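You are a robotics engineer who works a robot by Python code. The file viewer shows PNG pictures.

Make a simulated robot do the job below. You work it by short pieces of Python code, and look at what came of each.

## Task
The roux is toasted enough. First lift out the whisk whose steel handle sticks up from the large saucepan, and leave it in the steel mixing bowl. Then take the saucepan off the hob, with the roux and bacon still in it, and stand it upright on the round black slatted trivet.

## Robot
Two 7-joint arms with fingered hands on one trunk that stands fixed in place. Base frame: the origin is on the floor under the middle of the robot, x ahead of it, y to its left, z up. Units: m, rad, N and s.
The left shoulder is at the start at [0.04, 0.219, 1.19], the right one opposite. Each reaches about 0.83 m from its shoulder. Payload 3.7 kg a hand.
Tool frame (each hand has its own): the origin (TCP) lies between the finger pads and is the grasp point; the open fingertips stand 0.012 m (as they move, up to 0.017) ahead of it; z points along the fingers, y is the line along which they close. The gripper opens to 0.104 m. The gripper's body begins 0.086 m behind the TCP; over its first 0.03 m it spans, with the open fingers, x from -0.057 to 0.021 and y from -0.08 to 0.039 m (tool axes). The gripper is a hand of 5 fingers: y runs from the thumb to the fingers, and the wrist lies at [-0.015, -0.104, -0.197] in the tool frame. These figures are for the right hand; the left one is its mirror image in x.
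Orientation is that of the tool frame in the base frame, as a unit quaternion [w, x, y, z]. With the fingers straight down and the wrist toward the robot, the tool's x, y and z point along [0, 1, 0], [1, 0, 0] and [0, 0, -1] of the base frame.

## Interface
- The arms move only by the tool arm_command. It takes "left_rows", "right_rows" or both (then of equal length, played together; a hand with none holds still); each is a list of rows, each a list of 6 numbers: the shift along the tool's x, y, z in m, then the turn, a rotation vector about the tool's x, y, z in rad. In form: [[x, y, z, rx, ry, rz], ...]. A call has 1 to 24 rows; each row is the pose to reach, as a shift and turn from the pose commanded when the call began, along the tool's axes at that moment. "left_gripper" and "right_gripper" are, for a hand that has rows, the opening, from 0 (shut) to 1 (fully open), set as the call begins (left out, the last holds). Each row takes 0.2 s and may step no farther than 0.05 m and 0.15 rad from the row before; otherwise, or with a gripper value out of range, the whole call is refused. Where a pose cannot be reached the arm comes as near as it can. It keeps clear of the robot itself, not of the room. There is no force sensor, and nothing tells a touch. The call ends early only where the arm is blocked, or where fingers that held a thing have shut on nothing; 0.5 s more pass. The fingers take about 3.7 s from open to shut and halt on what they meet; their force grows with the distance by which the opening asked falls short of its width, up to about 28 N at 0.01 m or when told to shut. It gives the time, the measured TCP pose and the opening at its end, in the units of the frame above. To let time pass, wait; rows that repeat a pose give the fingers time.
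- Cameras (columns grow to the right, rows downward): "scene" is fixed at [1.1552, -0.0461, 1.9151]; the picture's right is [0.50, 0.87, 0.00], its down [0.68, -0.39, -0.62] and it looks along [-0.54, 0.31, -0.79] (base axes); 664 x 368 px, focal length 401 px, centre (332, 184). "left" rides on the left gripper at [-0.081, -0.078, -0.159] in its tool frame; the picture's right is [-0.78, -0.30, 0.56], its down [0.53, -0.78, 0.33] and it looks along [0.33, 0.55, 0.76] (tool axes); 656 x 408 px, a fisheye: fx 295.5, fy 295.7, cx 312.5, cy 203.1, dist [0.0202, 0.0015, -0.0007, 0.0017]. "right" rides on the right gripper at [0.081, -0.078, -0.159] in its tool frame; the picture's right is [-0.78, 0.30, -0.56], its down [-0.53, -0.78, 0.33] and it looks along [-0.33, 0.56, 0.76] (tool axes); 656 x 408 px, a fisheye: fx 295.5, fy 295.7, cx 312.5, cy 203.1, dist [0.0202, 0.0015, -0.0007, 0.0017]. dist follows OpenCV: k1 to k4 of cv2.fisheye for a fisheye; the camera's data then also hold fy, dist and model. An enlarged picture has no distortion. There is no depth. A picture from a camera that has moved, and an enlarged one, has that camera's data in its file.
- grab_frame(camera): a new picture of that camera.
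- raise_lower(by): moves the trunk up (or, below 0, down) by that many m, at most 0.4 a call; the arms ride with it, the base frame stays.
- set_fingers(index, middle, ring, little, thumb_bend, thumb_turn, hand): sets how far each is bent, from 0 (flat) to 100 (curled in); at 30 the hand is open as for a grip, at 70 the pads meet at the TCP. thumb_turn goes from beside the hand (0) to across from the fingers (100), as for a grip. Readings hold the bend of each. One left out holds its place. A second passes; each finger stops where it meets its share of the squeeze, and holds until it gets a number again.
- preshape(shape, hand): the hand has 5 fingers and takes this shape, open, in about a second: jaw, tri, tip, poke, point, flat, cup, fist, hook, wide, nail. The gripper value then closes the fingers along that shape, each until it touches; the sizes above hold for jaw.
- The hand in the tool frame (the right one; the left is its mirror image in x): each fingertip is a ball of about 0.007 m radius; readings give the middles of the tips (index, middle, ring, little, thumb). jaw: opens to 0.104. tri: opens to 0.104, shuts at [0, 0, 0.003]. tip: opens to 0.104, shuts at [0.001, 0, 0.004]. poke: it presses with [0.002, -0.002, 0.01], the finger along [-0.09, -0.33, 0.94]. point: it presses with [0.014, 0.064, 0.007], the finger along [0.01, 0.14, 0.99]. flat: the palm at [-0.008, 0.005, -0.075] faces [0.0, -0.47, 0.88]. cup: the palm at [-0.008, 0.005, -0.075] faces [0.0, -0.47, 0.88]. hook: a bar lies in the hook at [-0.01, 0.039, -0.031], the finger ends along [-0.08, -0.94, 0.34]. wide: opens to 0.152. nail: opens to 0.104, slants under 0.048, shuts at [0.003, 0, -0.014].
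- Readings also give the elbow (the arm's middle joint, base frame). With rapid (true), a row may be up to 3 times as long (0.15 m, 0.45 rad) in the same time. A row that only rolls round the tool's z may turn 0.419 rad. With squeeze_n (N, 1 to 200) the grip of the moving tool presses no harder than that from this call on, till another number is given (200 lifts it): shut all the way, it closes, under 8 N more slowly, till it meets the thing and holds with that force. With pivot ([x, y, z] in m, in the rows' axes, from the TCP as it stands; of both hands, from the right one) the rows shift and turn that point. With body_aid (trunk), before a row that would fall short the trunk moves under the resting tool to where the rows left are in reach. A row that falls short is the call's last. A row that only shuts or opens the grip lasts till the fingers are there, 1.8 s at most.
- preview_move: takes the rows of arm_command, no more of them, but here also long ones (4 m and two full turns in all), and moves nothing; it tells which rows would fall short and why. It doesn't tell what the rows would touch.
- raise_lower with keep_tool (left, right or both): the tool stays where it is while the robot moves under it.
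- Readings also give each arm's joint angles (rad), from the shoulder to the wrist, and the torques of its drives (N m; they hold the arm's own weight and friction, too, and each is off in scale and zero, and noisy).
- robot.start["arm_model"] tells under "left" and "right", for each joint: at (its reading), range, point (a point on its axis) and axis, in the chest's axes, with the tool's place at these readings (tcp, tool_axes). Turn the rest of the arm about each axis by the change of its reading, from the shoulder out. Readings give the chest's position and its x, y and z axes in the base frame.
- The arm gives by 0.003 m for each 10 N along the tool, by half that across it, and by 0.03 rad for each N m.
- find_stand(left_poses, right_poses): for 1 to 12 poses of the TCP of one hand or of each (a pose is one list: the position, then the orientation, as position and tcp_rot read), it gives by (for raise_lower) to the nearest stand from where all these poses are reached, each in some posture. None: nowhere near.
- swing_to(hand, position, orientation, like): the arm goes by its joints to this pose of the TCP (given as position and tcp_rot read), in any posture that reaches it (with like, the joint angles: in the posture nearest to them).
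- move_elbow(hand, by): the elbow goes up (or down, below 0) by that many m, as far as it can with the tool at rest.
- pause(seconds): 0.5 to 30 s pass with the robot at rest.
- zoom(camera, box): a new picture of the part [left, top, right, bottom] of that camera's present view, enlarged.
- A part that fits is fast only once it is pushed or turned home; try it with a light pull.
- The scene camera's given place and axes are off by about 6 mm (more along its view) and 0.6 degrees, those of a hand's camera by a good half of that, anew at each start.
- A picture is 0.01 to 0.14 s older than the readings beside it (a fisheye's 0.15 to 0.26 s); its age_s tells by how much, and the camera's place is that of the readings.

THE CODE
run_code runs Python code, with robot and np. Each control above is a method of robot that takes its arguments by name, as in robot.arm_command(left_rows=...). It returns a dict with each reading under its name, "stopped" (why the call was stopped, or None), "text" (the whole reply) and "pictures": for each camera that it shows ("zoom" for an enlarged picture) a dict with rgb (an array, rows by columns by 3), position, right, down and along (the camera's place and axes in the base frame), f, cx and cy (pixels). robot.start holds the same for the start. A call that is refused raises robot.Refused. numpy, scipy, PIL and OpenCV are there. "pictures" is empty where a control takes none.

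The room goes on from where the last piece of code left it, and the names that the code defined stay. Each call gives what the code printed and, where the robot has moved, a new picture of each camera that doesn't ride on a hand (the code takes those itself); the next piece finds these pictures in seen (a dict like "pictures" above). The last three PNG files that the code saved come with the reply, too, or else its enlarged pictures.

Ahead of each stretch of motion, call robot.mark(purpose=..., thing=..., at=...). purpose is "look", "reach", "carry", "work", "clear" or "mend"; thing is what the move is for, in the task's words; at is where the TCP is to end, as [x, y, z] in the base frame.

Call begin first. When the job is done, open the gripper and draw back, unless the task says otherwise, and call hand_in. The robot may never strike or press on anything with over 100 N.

Request:
begin()

```text
The code runs in /workdir/runs/start0.
t: 0.0
left_position: [0.2919, 0.4365, 1.2819]
left_tcp_rot: [0.0, 0.706, 0.708, 0.0]
left_gripper_width: 0.1034
left_shape: jaw
left_bend: [30.0, 30.0, 30.0, 30.0, 30.0, 97.0]
left_fingertips: [[-0.0059, 0.0585, 0.0026], [0.0109, 0.06, 0.0034], [0.0277, 0.0599, -0.0005], [0.0426, 0.0568, -0.0191], [0.0, -0.059, 0.0024]]
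left_joint angles: [0.724, 1.841, 0.176, 1.85, 1.904, -1.733, 0.321]
left_joint torques: [1.62, 8.85, 4.98, -1.94, -0.23, 0.76, 0.0]
left_elbow: [-0.005, 0.5269, 1.2698]
right_position: [0.4998, -0.3382, 1.2634]
right_tcp_rot: [-0.001, 0.707, 0.708, -0.001]
right_gripper_width: 0.1035
right_shape: jaw
right_bend: [30.0, 30.0, 30.0, 30.0, 30.0, 97.0]
right_fingertips: [[0.0063, 0.0581, 0.0022], [-0.0107, 0.0591, 0.0039], [-0.0285, 0.0592, -0.0003], [-0.043, 0.0561, -0.0186], [-0.0003, -0.0591, 0.0023]]
right_joint angles: [2.007, 1.005, -1.253, 1.534, -1.688, 1.705, -2.635]
right_joint torques: [12.88, -3.46, 5.33, -0.35, -0.62, -0.74, -0.07]
right_elbow: [0.2061, -0.4761, 1.274]
trunk travel left (down, up): [-0.426, 0.045]
chest position: [0.0004, -0.0001, 1.1885]
chest axes: [[1.0, 0.0004, -0.0009], [-0.0004, 1.0, -0.0004], [0.0009, 0.0004, 1.0]]
at 0 s; pictures: scene
```

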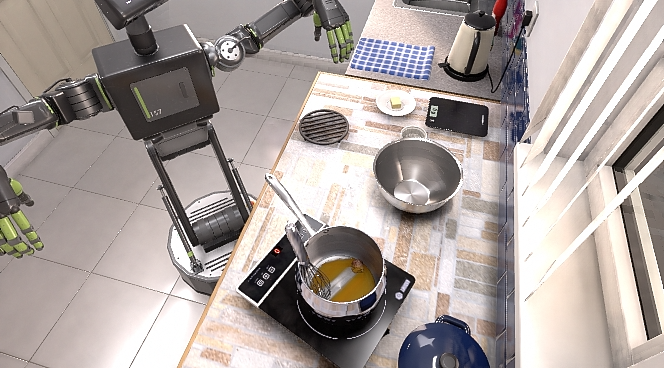

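```python
from PIL import Image
import json
def sv(p,name,s=1):
    im=Image.fromarray(np.asarray(p['rgb']).astype('uint8'))
    if s!=1: im=im.resize((int(im.width*s),int(im.height*s)),Image.LANCZOS)
    im.save(name)
print(robot.start.keys())
print(robot.start['arm_model'])
S0=robot.start['pictures']['scene']
print({k:v for k,v in S0.items() if k!='rgb'})
L0=robot.grab_frame(camera='left')['pictures']['left']
R0=robot.grab_frame(camera='right')['pictures']['right']
print({k:v for k,v in L0.items() if k!='rgb'})
print({k:v for k,v in R0.items() if k!='rgb'})
sv(S0,'s0.png',2);sv(L0,'l0.png',2);sv(R0,'r0.png',2)
```

```text
dict_keys(['stopped', 'text', 't', 'left_position', 'left_tcp_rot', 'left_gripper_width', 'left_shape', 'left_bend', 'left_fingertips', 'left_joint angles', 'left_joint torques', 'left_elbow', 'right_position', 'right_tcp_rot', 'right_gripper_width', 'right_shape', 'right_bend', 'right_fingertips', 'right_joint angles', 'right_joint torques', 'right_elbow', 'trunk travel left (down, up)', 'chest position', 'chest axes', 'pictures', 'arm_model'])
{'left': {'at': [0.72379, 1.84097, 0.1761, 1.85057, 1.90468, -1.73364, 0.32097], 'range': [[-1.15192, 2.96706], [-0.40143, 2.56563], [-2.56563, 2.56563], [0.03491, 2.51327], [-2.86234, 2.86234], [-2.00713, 2.00713], [-3.00197, 3.00197]], 'point': [[0.039, 0.1501, 0.0007], [0.039, 0.2186, 0.0007], [0.0222, 0.3103, 0.0198], [-0.0046, 0.5233, 0.0798], [0.0563, 0.5124, 0.1529], [0.1857, 0.4505, 0.291], [0.2188, 0.4505, 0.2471]], 'axis': [[0.0, -1.0, -0.0004], [0.7487, -0.0003, 0.6629], [0.1769, -0.9636, -0.2003], [0.7601, 0.263, -0.5942], [-0.6498, 0.3113, -0.6934], [-0.2515, -0.9489, -0.1904], [-0.6025, -0.0004, 0.7981]], 'slides': [False, False, False, False, False, False, False], 'tcp': [0.2903, 0.4355, 0.0938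], 'tool_axes': [[-0.0004, 1.0, 0.0003], [1.0, 0.0004, 0.0009], [0.0009, 0.0003, -1.0]]}, 'right': {'at': [2.00661, 1.00461, -1.25297, 1.53432, -1.68861, 1.70554, -2.63615], 'range': [[-1.15192, 2.96706], [-0.40143, 2.56563], [-2.56563, 2.56563], [0.03491, 2.51327], [-2.86234, 2.86234], [-2.00713, 2.00713], [-3.00197, 3.00197]], 'point': [[0.039, -0.1511, 0.0006], [0.039, -0.2197, 0.0005], [0.0852, -0.3, 0.0221], [0.2051, -0.4772, 0.0848], [0.2717, -0.4497, 0.1479], [0.3935, -0.3545, 0.2734], [0.4266, -0.3544, 0.2295]], 'axis': [[0.0, -1.0, -0.0004], [0.4228, 0.0004, -0.9062], [0.4861, -0.8441, 0.2264], [-0.6406, -0.1679, 0.7493], [0.6118, 0.4781, 0.6302], [-0.3856, 0.8759, -0.2902], [0.6023, 0.0006, -0.7983]], 'slides': [False, False, False, False, False, False, False], 'tcp': [0.498, -0.3393, 0.0762], 'tool_axes': [[0.0011, 1.0, 0.0016], [1.0, -0.0011, 0.0006], [0.0006, 0.0016, -1.0]]}}
{'position': array([ 1.1552, -0.0461,  1.9151]), 'right': array([0.4962, 0.8682, 0.    ]), 'down': array([ 0.6823, -0.39  , -0.6184]), 'along': array([-0.5369,  0.3069, -0.7859]), 'f': 401.0, 'cx': 332.0, 'cy': 184.0, 'age_s': 0.053}
{'position': array([0.2142, 0.3537, 1.4401]), 'right': array([-0.296, -0.776, -0.557]), 'down': array([-0.7778,  0.5343, -0.331 ]), 'along': array([ 0.5545,  0.3353, -0.7617]), 'f': 295.5, 'cx': 312.5, 'cy': 203.1, 'fy': 295.7, 'dist': array([ 0.0202,  0.0015, -0.0007,  0.0017]), 'model': 'fisheye', 'age_s': 0.233}
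{'position': array([ 0.4204, -0.255 ,  1.4224]), 'right': array([ 0.2969, -0.7771,  0.5548]), 'down': array([-0.777 , -0.5344, -0.3327]), 'along': array([ 0.5551, -0.3324, -0.7625]), 'f': 295.5, 'cx': 312.5, 'cy': 203.1, 'fy': 295.7, 'dist': array([ 0.0202,  0.0015, -0.0007,  0.0017]), 'model': 'fisheye', 'age_s': 0.19}
at 0 s; pictures: s0.png, l0.png, r0.png
```

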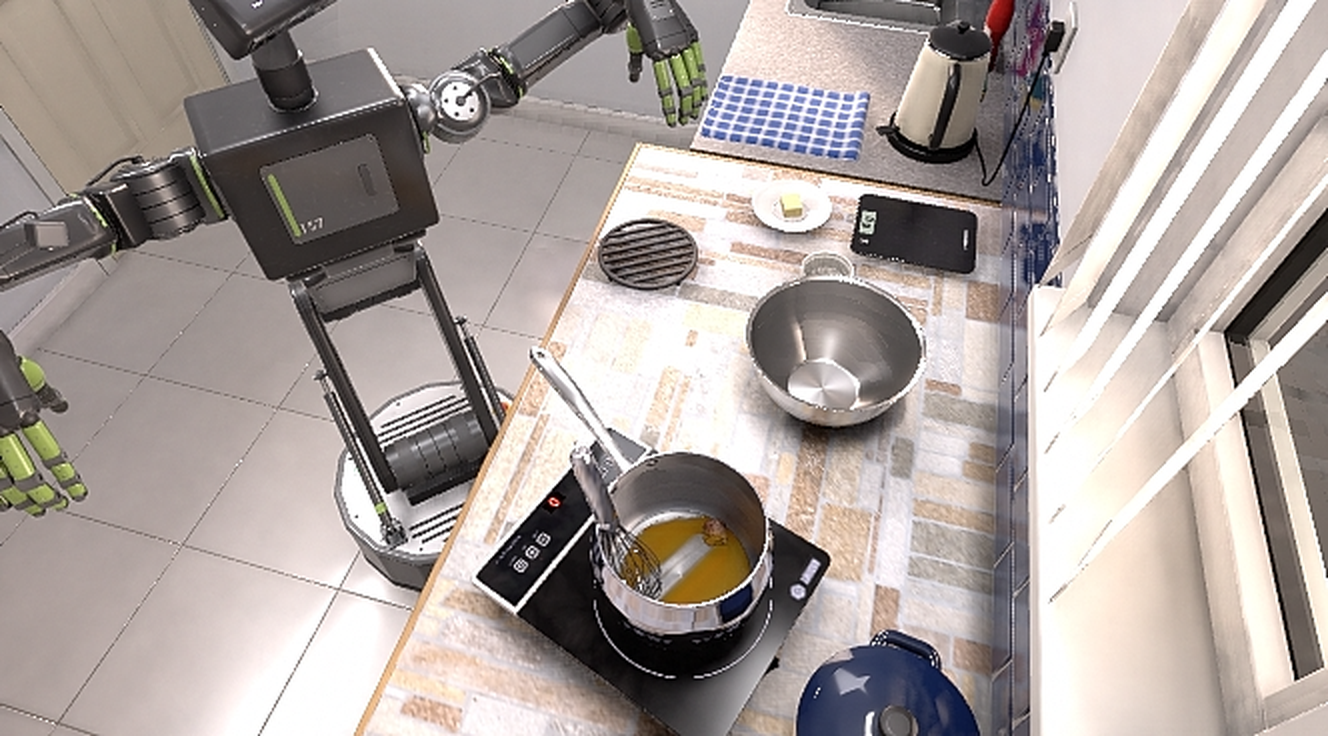

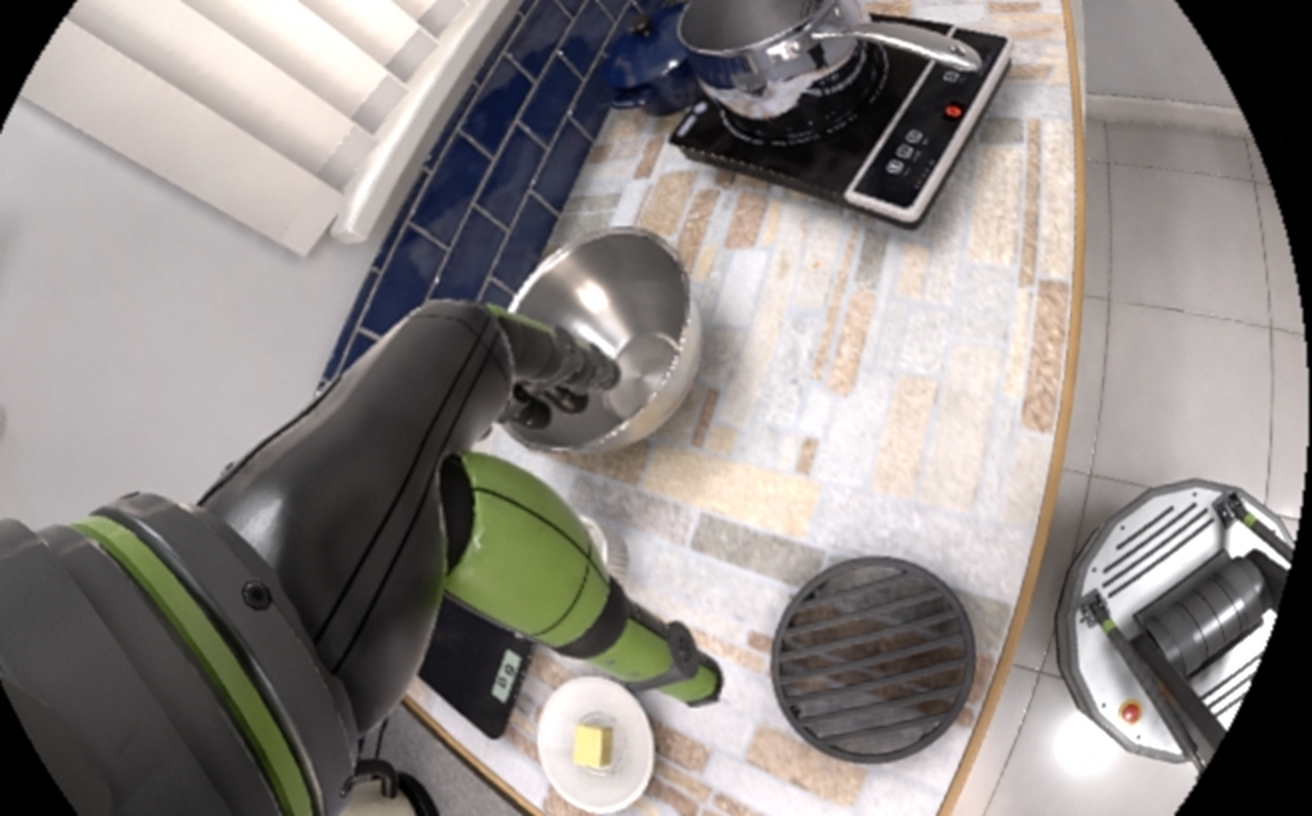

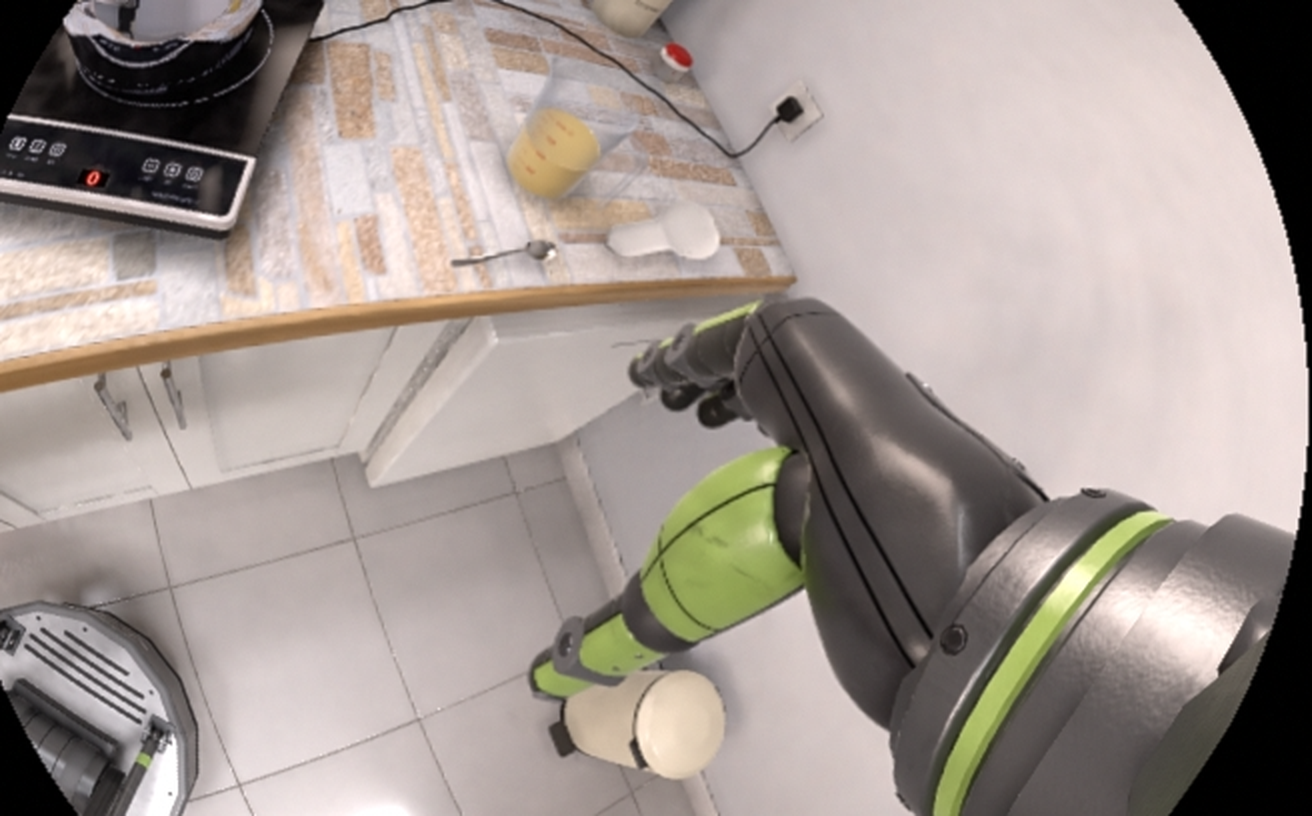

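```python
def zm(cam,box,name=None):
    r=robot.zoom(camera=cam,box=box); p=r['pictures']['zoom']
    if name: sv(p,name)
    return p
Z1=zm('scene',[250,160,410,330],'z1.png')
print({k:(v if k!='rgb' else v.shape) for k,v in Z1.items()})
Z2=zm('left',[320,0,520,125],'z2.png')
print({k:(v if k!='rgb' else v.shape) for k,v in Z2.items()})
Z3=zm('right',[0,0,200,125],'z3.png')
print({k:(v if k!='rgb' else v.shape) for k,v in Z3.items()})
```

```text
{'position': array([ 1.1552, -0.0461,  1.9151]), 'right': array([0.4962, 0.8682, 0.    ]), 'down': array([ 0.6823, -0.39  , -0.6184]), 'along': array([-0.5369,  0.3069, -0.7859]), 'f': 868.2, 'cx': 336.3, 'cy': 52.0, 'age_s': 0.053, 'rgb': (368, 664, 3)}
{'position': array([0.2142, 0.3537, 1.4401]), 'right': array([-0.296, -0.776, -0.557]), 'down': array([-0.7778,  0.5343, -0.331 ]), 'along': array([ 0.5545,  0.3353, -0.7617]), 'f': 655.8, 'cx': -17.2, 'cy': 745.4, 'age_s': 0.233, 'rgb': (656, 656, 3)}
{'position': array([ 0.4204, -0.255 ,  1.4224]), 'right': array([ 0.2969, -0.7771,  0.5548]), 'down': array([-0.777 , -0.5344, -0.3327]), 'along': array([ 0.5551, -0.3324, -0.7625]), 'f': 352.5, 'cx': 755.7, 'cy': 755.7, 'age_s': 0.19, 'rgb': (656, 656, 3)}
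at 0 s; pictures: z1.png, z2.png, z3.png
```

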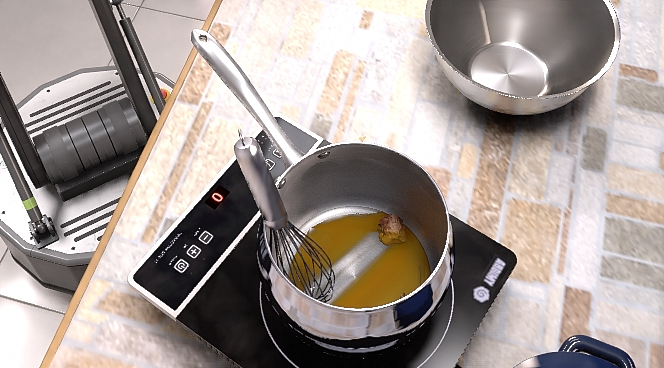

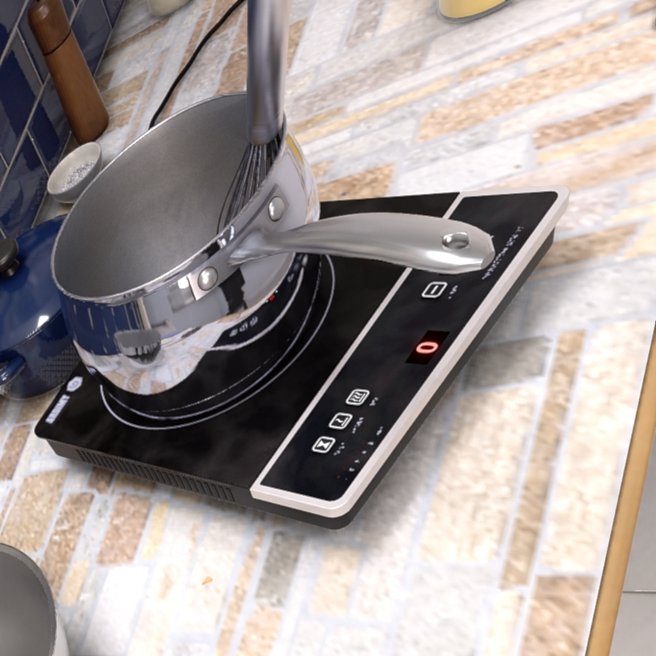

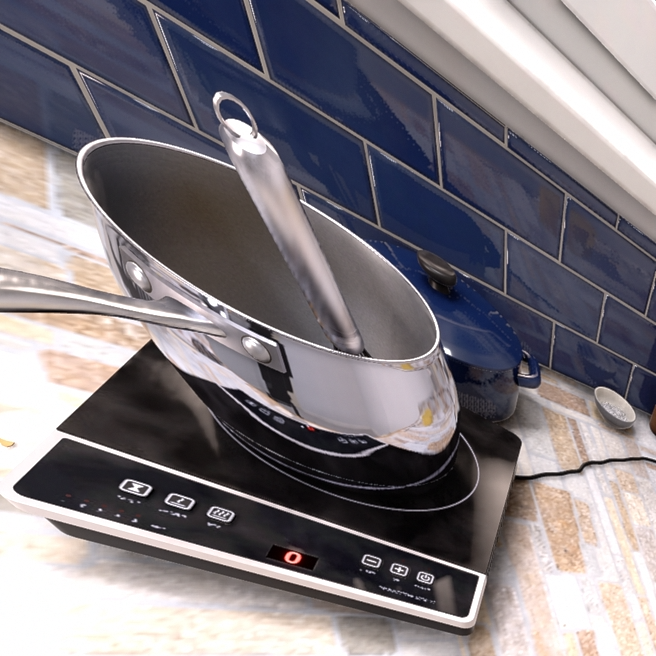

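```python
import cv2
def ray(p,u,v):
    if p.get('model')=='fisheye':
        K=np.array([[p['f'],0,p['cx']],[0,p['fy'],p['cy']],[0,0,1.]])
        x,y=cv2.fisheye.undistortPoints(np.array([[[u,v]]],float),K,np.array(p['dist'],float))[0,0]
    else:
        x=(u-p['cx'])/p['f'];y=(v-p['cy'])/p['f']
    d=x*np.array(p['right'])+y*np.array(p['down'])+np.array(p['along'])
    return np.array(p['position'],float),d/np.linalg.norm(d)
def proj(p,X):
    X=np.atleast_2d(X)-np.array(p['position'])
    c=np.stack([X@np.array(p['right']),X@np.array(p['down']),X@np.array(p['along'])],1)
    if p.get('model')=='fisheye':
        r=np.hypot(c[:,0],c[:,1]);th=np.arctan2(r,c[:,2]);k=p['dist']
        td=th*(1+k[0]*th**2+k[1]*th**4+k[2]*th**6+k[3]*th**8)
        return np.stack([p['cx']+p['f']*td*c[:,0]/r,p['cy']+p['fy']*td*c[:,1]/r],1)
    return np.stack([p['cx']+p['f']*c[:,0]/c[:,2],p['cy']+p['f']*c[:,1]/c[:,2]],1)
def tri(*obs):
    A=np.zeros((3,3));b=np.zeros(3);rs=[]
    for p,u,v in obs:
        o,d=ray(p,u,v);M=np.eye(3)-np.outer(d,d);A+=M;b+=M@o;rs.append((o,d))
    X=np.linalg.solve(A,b)
    return X.round(4),[round(float(np.linalg.norm(np.cross(X-o,d))),4) for o,d in rs]
def onz(p,u,v,z):
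    o,d=ray(p,u,v);return (o+d*(z-o[2])/d[2]).round(4)
Z4=zm('scene',[250,165,370,232],'z4.png')
Z5=zm('scene',[270,215,400,310],'z5.png')
Z6=zm('right',[0,0,90,56],'z6.png')
for z in (Z4,Z5,Z6):print(z['f'],z['cx'],z['cy'],z['rgb'].shape)
```

```text
2202.8 452.8 104.4 (368, 664, 3)
1553.5 320.4 -120.1 (368, 664, 3)
447.0 958.4 958.4 (656, 656, 3)
at 0 s; pictures: z4.png, z5.png, z6.png
```

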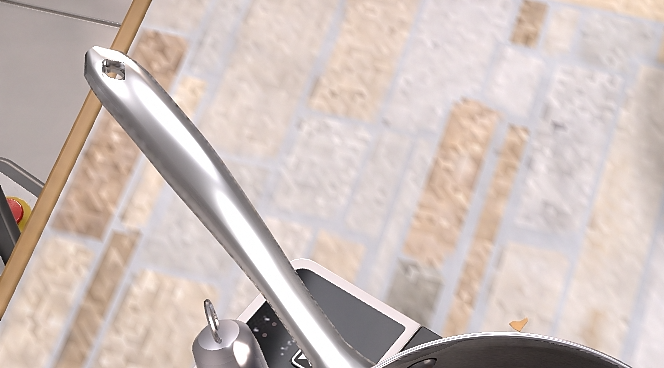

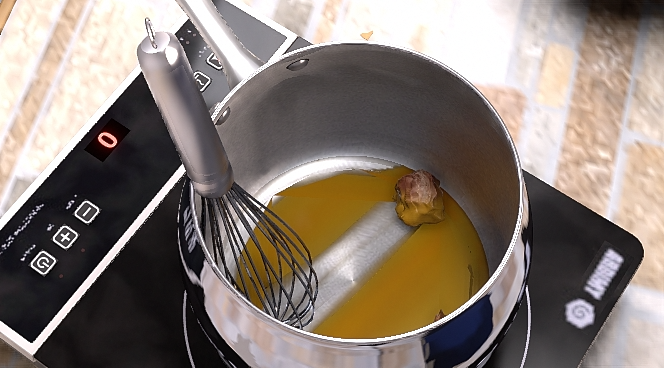

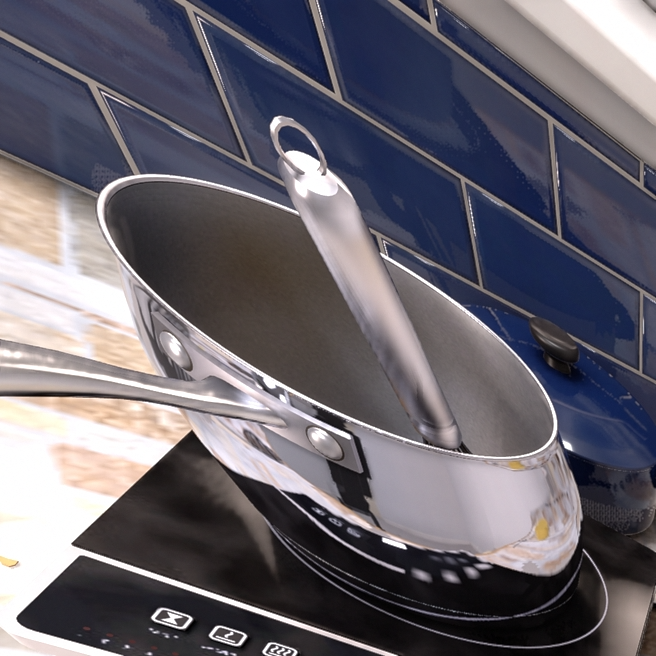

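```python
print('display0',tri((Z1,217,197),(Z2,427,348),(Z3,293,557)))
print('display0 S-L',tri((Z1,217,197),(Z2,427,348)),'S-R',tri((Z1,217,197),(Z3,293,557)),'L-R',tri((Z2,427,348),(Z3,293,557)))
print('hole',tri((Z4,114,68),(Z2,456,241)))
print('whisk top',tri((Z5,155,42),(Z6,312,176)))
print('whisk ring top',tri((Z5,147,18),(Z6,279,118)))
print('whisk handle bottom',tri((Z5,215,188),(Z6,442,438),(Z2,263,138)))
print('rivet L',tri((Z2,207,279),(Z6,174,349)))
print('rivet R',tri((Z2,277,209),(Z6,324,443)))
print('drip',tri((Z4,519,325),(Z2,207,581),(Z6,8,563)))
Z7=zm('left',[330,-60,490,40],'z7.png') if False else None
Z7=zm('left',[380,0,480,40],'z7.png')
Z8=zm('left',[240,100,370,240],'z8.png')
Z9=zm('left',[370,265,505,395],'z9.png')
```

```text
display0 (array([0.6316, 0.0896, 0.9653]), [0.005, 0.0037, 0.0018])
display0 S-L (array([0.6318, 0.0887, 0.9637]), [0.0042, 0.0042]) S-R (array([0.631 , 0.0863, 0.9692]), [0.0025, 0.0025]) L-R (array([0.6328, 0.0929, 0.964 ]), [0.0001, 0.0001])
hole (array([0.5287, 0.1373, 1.1348]), [0.003, 0.003])
whisk top (array([0.7281, 0.0986, 1.2186]), [0.003, 0.003])
whisk ring top (array([0.7218, 0.0983, 1.2332]), [0.0028, 0.0028])
whisk handle bottom (array([0.7679, 0.112 , 1.1056]), [0.0061, 0.0022, 0.0045])
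rivet L (array([0.7049, 0.2023, 1.0898]), [0.0007, 0.0007])
rivet R (array([0.7144, 0.1409, 1.0896]), [0.0002, 0.0002])
drip (array([0.6136, 0.3101, 0.9022]), [0.0048, 0.0044, 0.0007])
at 0 s; pictures: z7.png, z8.png, z9.png
```

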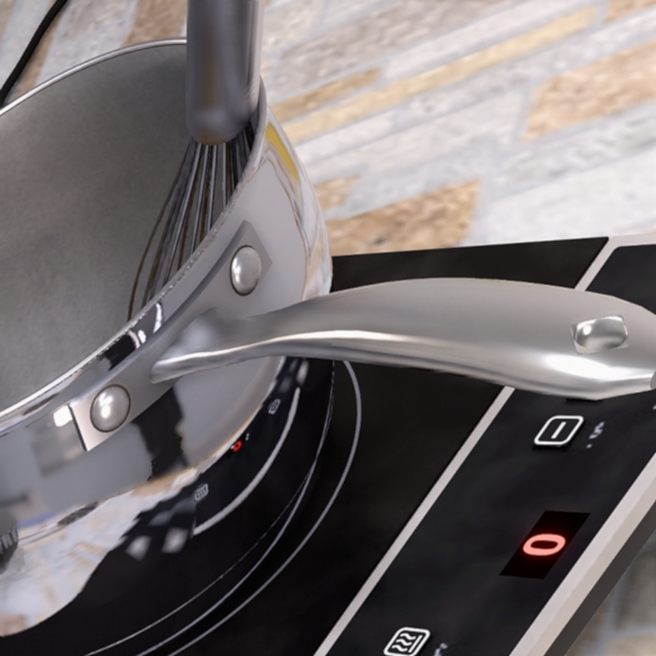

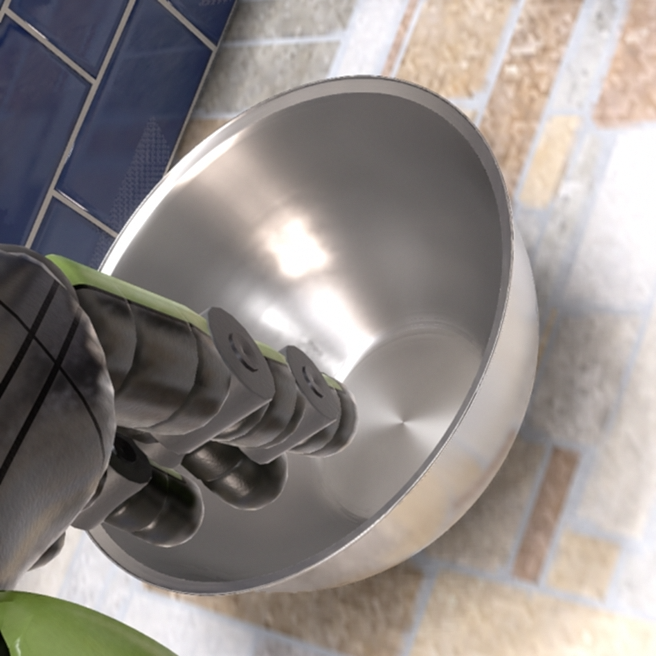

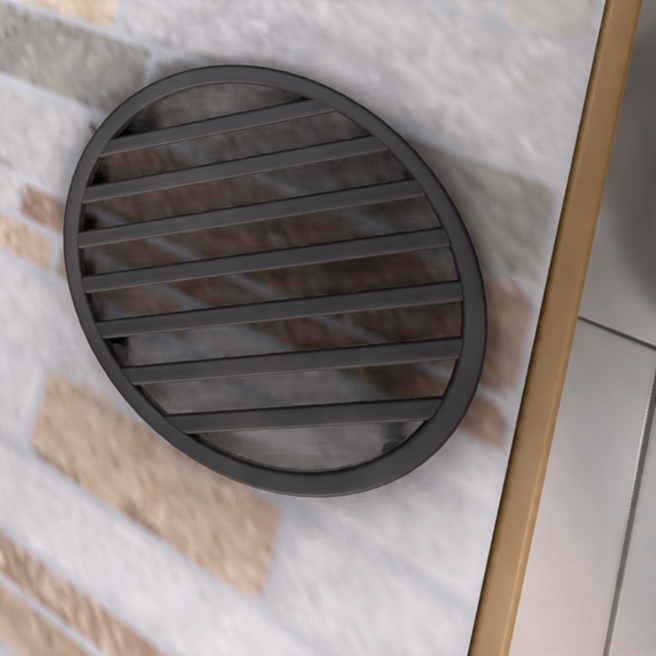

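```python
Z10=zm('scene',[275,95,385,157],'z10.png')
Z11=zm('scene',[350,120,490,220],'z11.png')
Z12=zm('scene',[350,75,500,145],'z12.png')
```

```text
at 0 s; pictures: z10.png, z11.png, z12.png
```

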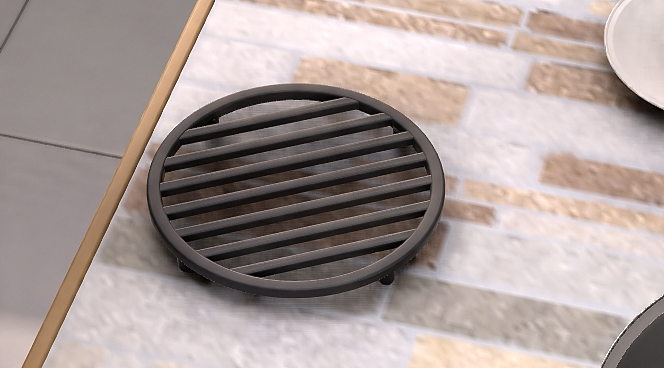

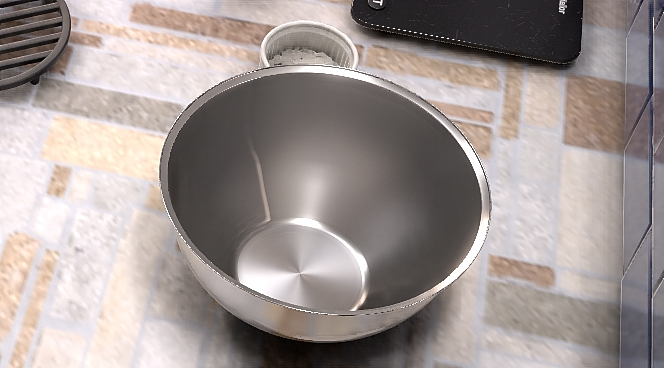

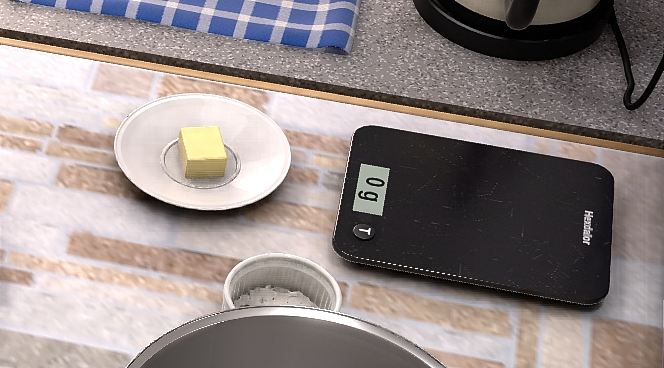

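```python
from scipy.optimize import least_squares
from scipy.spatial.transform import Rotation as Rot
def camof(p):
    pos=np.array(p['position'])
    return int(np.argmin([np.linalg.norm(pos-np.array(q['position'])) for q in (S0,L0,R0)]))
pts={'disp':[(Z5,107,140),(Z7,544,545),(Z3,293,557)],
'drip':[(Z4,519,325),(Z2,207,581),(Z6,8,563)],
'hole':[(Z4,114,68),(Z2,456,241)],
'wtop':[(Z5,155,42),(Z6,312,176)],
'ring':[(Z5,147,18),(Z6,279,118)],
'bowlc':[(Z11,300,272),(Z8,404,422)],
'butter':[(Z12,203,143),(L0,294.3,373.3)],
'scale':[(Z12,372,190),(L0,252.8,337.8)],
'minus':[(Z5,87,212),(Z7,559,431),(Z3,371,562)],
'plus':[(Z5,65,237),(Z3,399,570)],
'power':[(Z5,43,262),(Z3,425,578)],
'b1':[(Z2,324,444),(Z6,171,618)],'b2':[(Z2,341,421),(Z6,228,634)],'b3':[(Z2,357,397),(Z3,220,514)],
'rivL':[(Z7,110,409),(Z6,174,349)],'rivR':[(Z7,245,270),(Z6,324,443)]}
circ={'trivet':[(Z10,[(147,190),(180,125),(240,91),(290,84),(350,90),(410,120),(445,185)]),(Z9,[(64,235),(100,125),(160,78),(235,65),(320,83),(400,140),(460,215),(487,320),(470,410),(420,468),(320,497),(230,478),(150,420),(90,335)])],
'bowl':[(Z11,[(160,170),(190,103),(250,71),(305,65),(380,77),(450,120),(491,205),(470,266),(410,303),(330,315),(250,295),(190,246)]),(Z8,[(103,268),(170,172),(260,103),(365,75),(450,103),(500,170),(513,250),(500,350),(450,455),(380,520),(290,574),(200,594),(130,578)])],
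'pan':[(Z5,[(345,41),(420,55),(480,95),(516,150),(527,210),(510,263),(470,308),(420,334),(355,344),(290,334),(235,298),(200,248),(190,200),(230,94),(280,56)]),(Z6,[(97,205),(110,183),(155,174),(220,184),(280,204),(420,273),(480,320),(535,378),(558,425),(545,452),(500,460),(420,447),(340,417),(260,375),(180,318),(120,257)]),(Z2,[(52,265),(70,207),(120,150),(180,110),(230,93),(62,292),(100,301),(150,286),(200,256),(250,205),(283,150)])]}
def adj(p,c):
    q=dict(p);R=Rot.from_rotvec(c[3:]).as_matrix()
    q['position']=np.array(p['position'])+c[:3]
    for k in('right','down','along'):q[k]=R@np.array(p[k])
    return q
names=list(pts);cn=list(circ)
x0=np.concatenate([np.zeros(18)]+[tri(*pts[n])[0] for n in names]+[[0.27,0.44,0.92,0.085],[0.62,0.5,1.0,0.12],[0.8,0.19,1.11,0.1]])
def res(x):
    C=x[:18].reshape(3,6);r=[]
    for i,(sp,sr) in enumerate([(0.005,0.007),(0.0025,0.004),(0.0025,0.004)]):
        r+=list(C[i,:3]/sp)+list(C[i,3:]/sr)
    for j,n in enumerate(names):
        X=x[18+3*j:21+3*j]
        for p,u,v in pts[n]:
            o,d=ray(adj(p,C[camof(p)]),u,v);r+=list(np.cross(X-o,d)/0.0008)
    b=18+3*len(names)
    for j,n in enumerate(cn):
        c=x[b+4*j:b+4*j+4]
        for p,l in circ[n]:
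            q=adj(p,C[camof(p)])
            for u,v in l:
                o,d=ray(q,u,v);P=o+d*(c[2]-o[2])/d[2]
                r.append((np.hypot(*(P-c[:3])[:2])-c[3])/0.0015)
    return np.array(r)
sol=least_squares(res,x0,loss='soft_l1');x=sol.x
np.set_printoptions(precision=4,suppress=True,linewidth=150)
CC=x[:18].reshape(3,6);print(CC,sol.cost)
P={n:x[18+3*j:21+3*j] for j,n in enumerate(names)}
for n in P:print(n,P[n],tri(*[(adj(p,CC[camof(p)]),u,v) for p,u,v in pts[n]])[1])
b=18+3*len(names);CI={n:x[b+4*j:b+4*j+4] for j,n in enumerate(cn)};print(CI)
A=lambda p:adj(p,CC[camof(p)])
```

```text
[[-0.0002  0.0054 -0.0001  0.0025  0.0011  0.0037]
 [-0.0002 -0.0007 -0.     -0.0032  0.002  -0.0021]
 [ 0.0003 -0.0002  0.      0.0018  0.0052 -0.0019]] 25.746398795869837
disp [0.6296 0.0907 0.9664] [0.0003, 0.0003, 0.0003]
drip [0.6115 0.3107 0.9041] [0.0006, 0.0007, 0.0009]
hole [0.5261 0.1395 1.137 ] [0.0001, 0.0001]
wtop [0.7281 0.1022 1.2179] [0.0001, 0.0001]
ring [0.7219 0.1018 1.2327] [0.0001, 0.0001]
bowlc [0.6204 0.5498 0.908 ] [0.0006, 0.0006]
butter [0.2535 0.7462 0.9338] [0.0002, 0.0002]
scale [0.3636 0.841  0.9258] [0.0007, 0.0007]
minus [0.6721 0.0561 0.9668] [0.0002, 0.0005, 0.0006]
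plus [0.6817 0.0362 0.9669] [0.0, 0.0]
power [0.691  0.0165 0.9672] [0.0001, 0.0001]
b1 [0.6098 0.186  0.9685] [0.0001, 0.0001]
b2 [0.62   0.1661 0.9682] [0.0007, 0.0007]
b3 [0.6294 0.1462 0.9678] [0.0004, 0.0004]
rivL [0.7025 0.1997 1.0905] [0.0002, 0.0002]
rivR [0.7125 0.139  1.0904] [0.0003, 0.0003]
{'trivet': array([0.23  , 0.4524, 0.9232, 0.0892]), 'bowl': array([0.621 , 0.5495, 1.0288, 0.1293]), 'pan': array([0.8038, 0.1844, 1.1073, 0.0962])}
at 0 s; pictures: none, as the robot has not moved
```

```python
H1=zm('scene',[280,0,400,70],'h1.png')
H2=zm('scene',[0,160,110,265],'h2.png')
H3=zm('right',[240,120,480,370],'h3.png')
```

```text
at 0 s; pictures: h1.png, h2.png, h3.png
```

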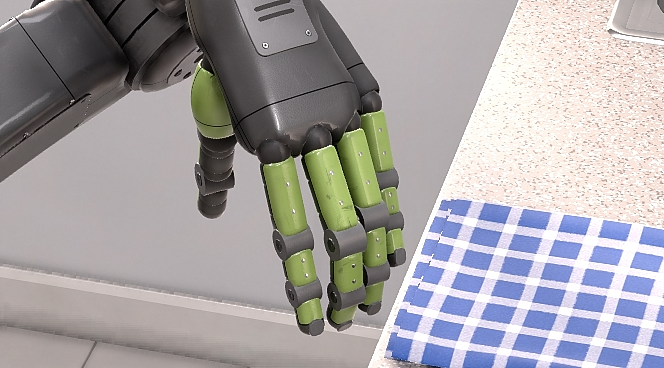

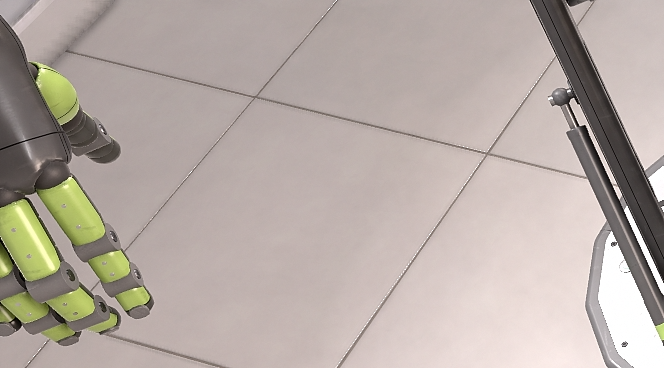

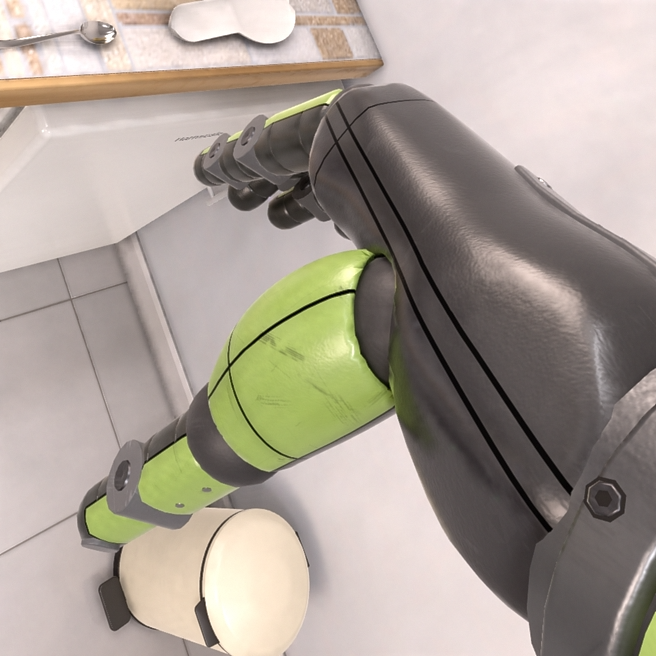

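```python
def q2R(q):return Rot.from_quat([q[1],q[2],q[3],q[0]]).as_matrix()
def R2q(R):
    q=Rot.from_matrix(R).as_quat();return [float(q[3]),float(q[0]),float(q[1]),float(q[2])]
st=robot.start
pR=np.array(st['right_position']);RR=q2R(st['right_tcp_rot'])
pL=np.array(st['left_position']);RL=q2R(st['left_tcp_rot'])
for n,a,b_ in [('pip',(112,236),(250,133)),('dip',(139,277),(215,152)),('tip',(141,308),(207,168))]:
    X,e=tri((A(H2),*a),(A(H3),*b_));print(n,RR.T@(X-pR),e)
for n,a,b_ in [('pip',(278,246),(243,350)),('dip',(291,295),(312,380)),('tip',(312,324),(330,420))]:
    X,e=tri((A(H1),*a),(A(Z8),*b_));print('L',n,RL.T@(X-pL),e)
print(proj(A(H2),(RR@np.array(st['right_fingertips']).T).T+pR))
print(proj(A(H1),(RL@np.array(st['left_fingertips']).T).T+pL))
# MCP balls: mirror the left view into the right tool frame
def toolray(p,u,v,pos,R,mir=False):
    o,d=ray(A(p),u,v);o=R.T@(o-pos);d=R.T@d
    if mir:o[0]*=-1;d[0]*=-1
    return o,d
def tri2(rs):
    M=sum(np.eye(3)-np.outer(d,d) for o,d in rs);b=sum((np.eye(3)-np.outer(d,d))@o for o,d in rs);X=np.linalg.solve(M,b)
    return X,[np.linalg.norm(np.cross(X-o,d)).round(4) for o,d in rs]
print('mcp idx',tri2([toolray(H2,52,178,pR,RR),toolray(H1,273,153,pL,RL,True)]))
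print('mcp mid',tri2([toolray(H2,7,200,pR,RR),toolray(H1,317,140,pL,RL,True)]))
Z13=zm('right',[0,40,40,130],'z13.png')
Z14=zm('left',[400,0,500,50],'z14.png')
sv(Z4,'z4b.png',2)
```

```text
pip [ 0.0167  0.0477 -0.0304] [0.0003, 0.0003]
dip [ 0.0142  0.0565 -0.0039] [0.0004, 0.0004]
tip [0.0067 0.0627 0.0127] [0.0003, 0.0003]
L pip [-0.0192  0.0461 -0.0305] [0.0009, 0.0009]
L dip [-0.0169  0.055  -0.0066] [0.0007, 0.0007]
L tip [-0.0086  0.0608  0.0106] [0.0003, 0.0003]
[[128.86   291.6393]
 [ 95.5692 308.6468]
 [ 53.1013 319.7225]
 [ -1.268  310.0046]
 [ 96.0246 140.7306]]
[[314.2288 307.0376]
 [343.9978 300.3533]
 [372.1846 284.1846]
 [395.2372 240.8231]
 [214.8134 192.1364]]
mcp idx (array([ 0.0131,  0.0331, -0.0709]), [np.float64(0.0021), np.float64(0.0021)])
mcp mid (array([-0.0019,  0.0487, -0.0816]), [np.float64(0.0014), np.float64(0.0014)])
at 0 s; pictures: z13.png, z14.png, z4b.png
```

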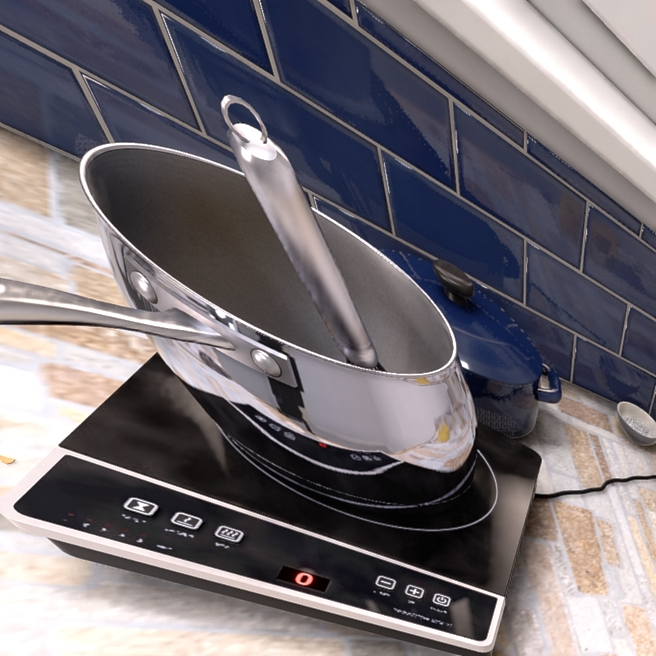

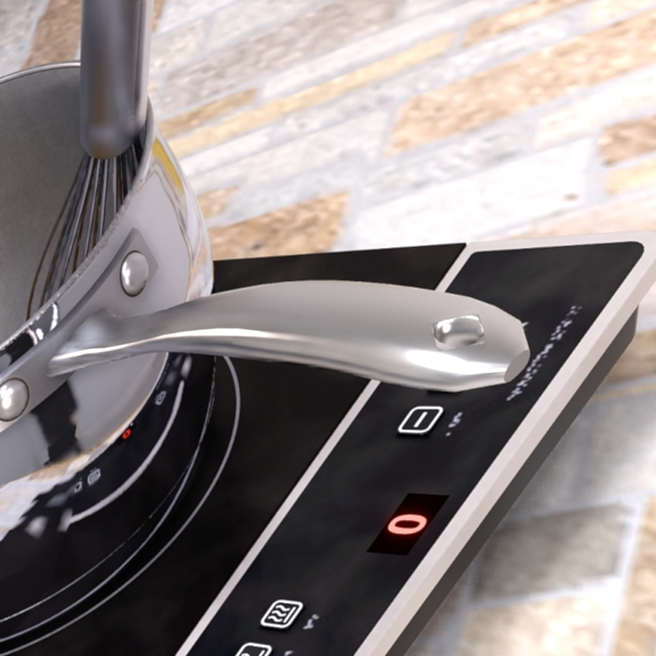

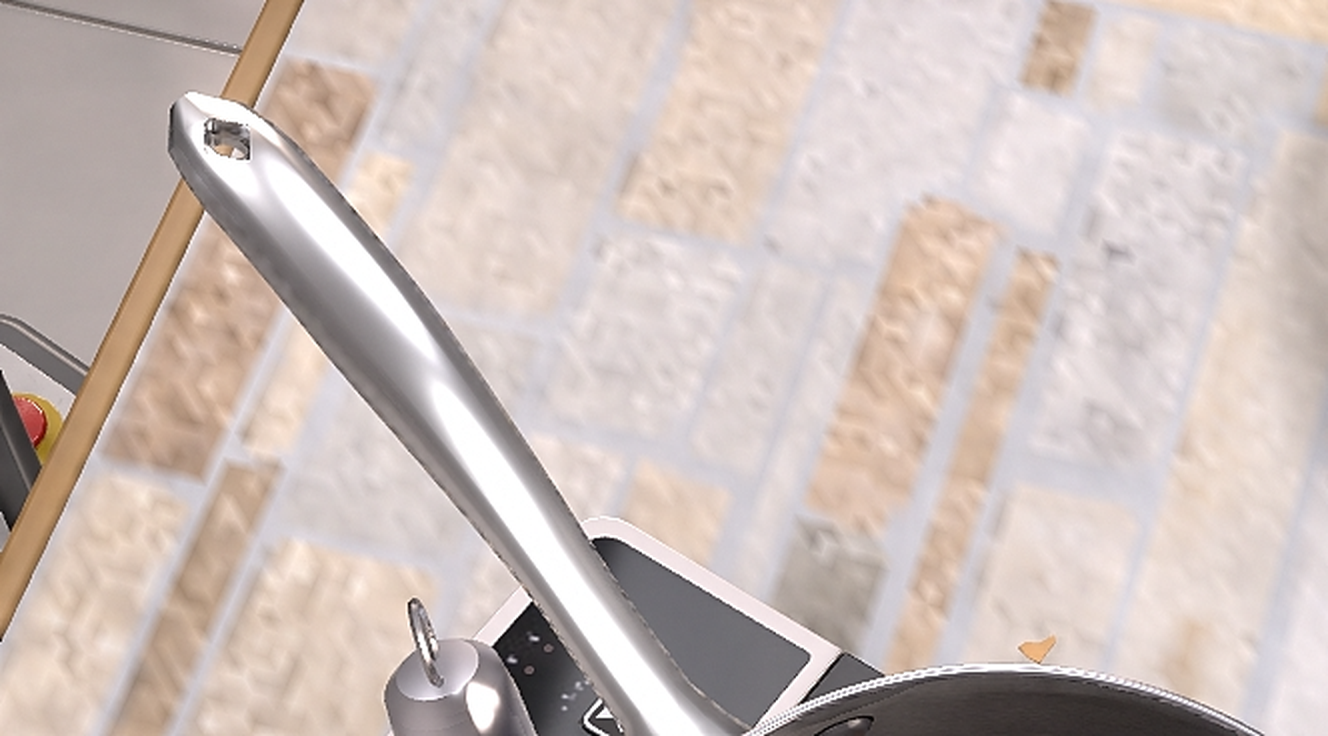

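```python
Z15=zm('scene',[262,215,350,305]);sv(Z15,'z15.png',2)
sv(Z6,'z6b.png',2)
sv(Z14,'z14b.png',2)
```

```text
at 0 s; pictures: z15.png, z6b.png, z14b.png
```

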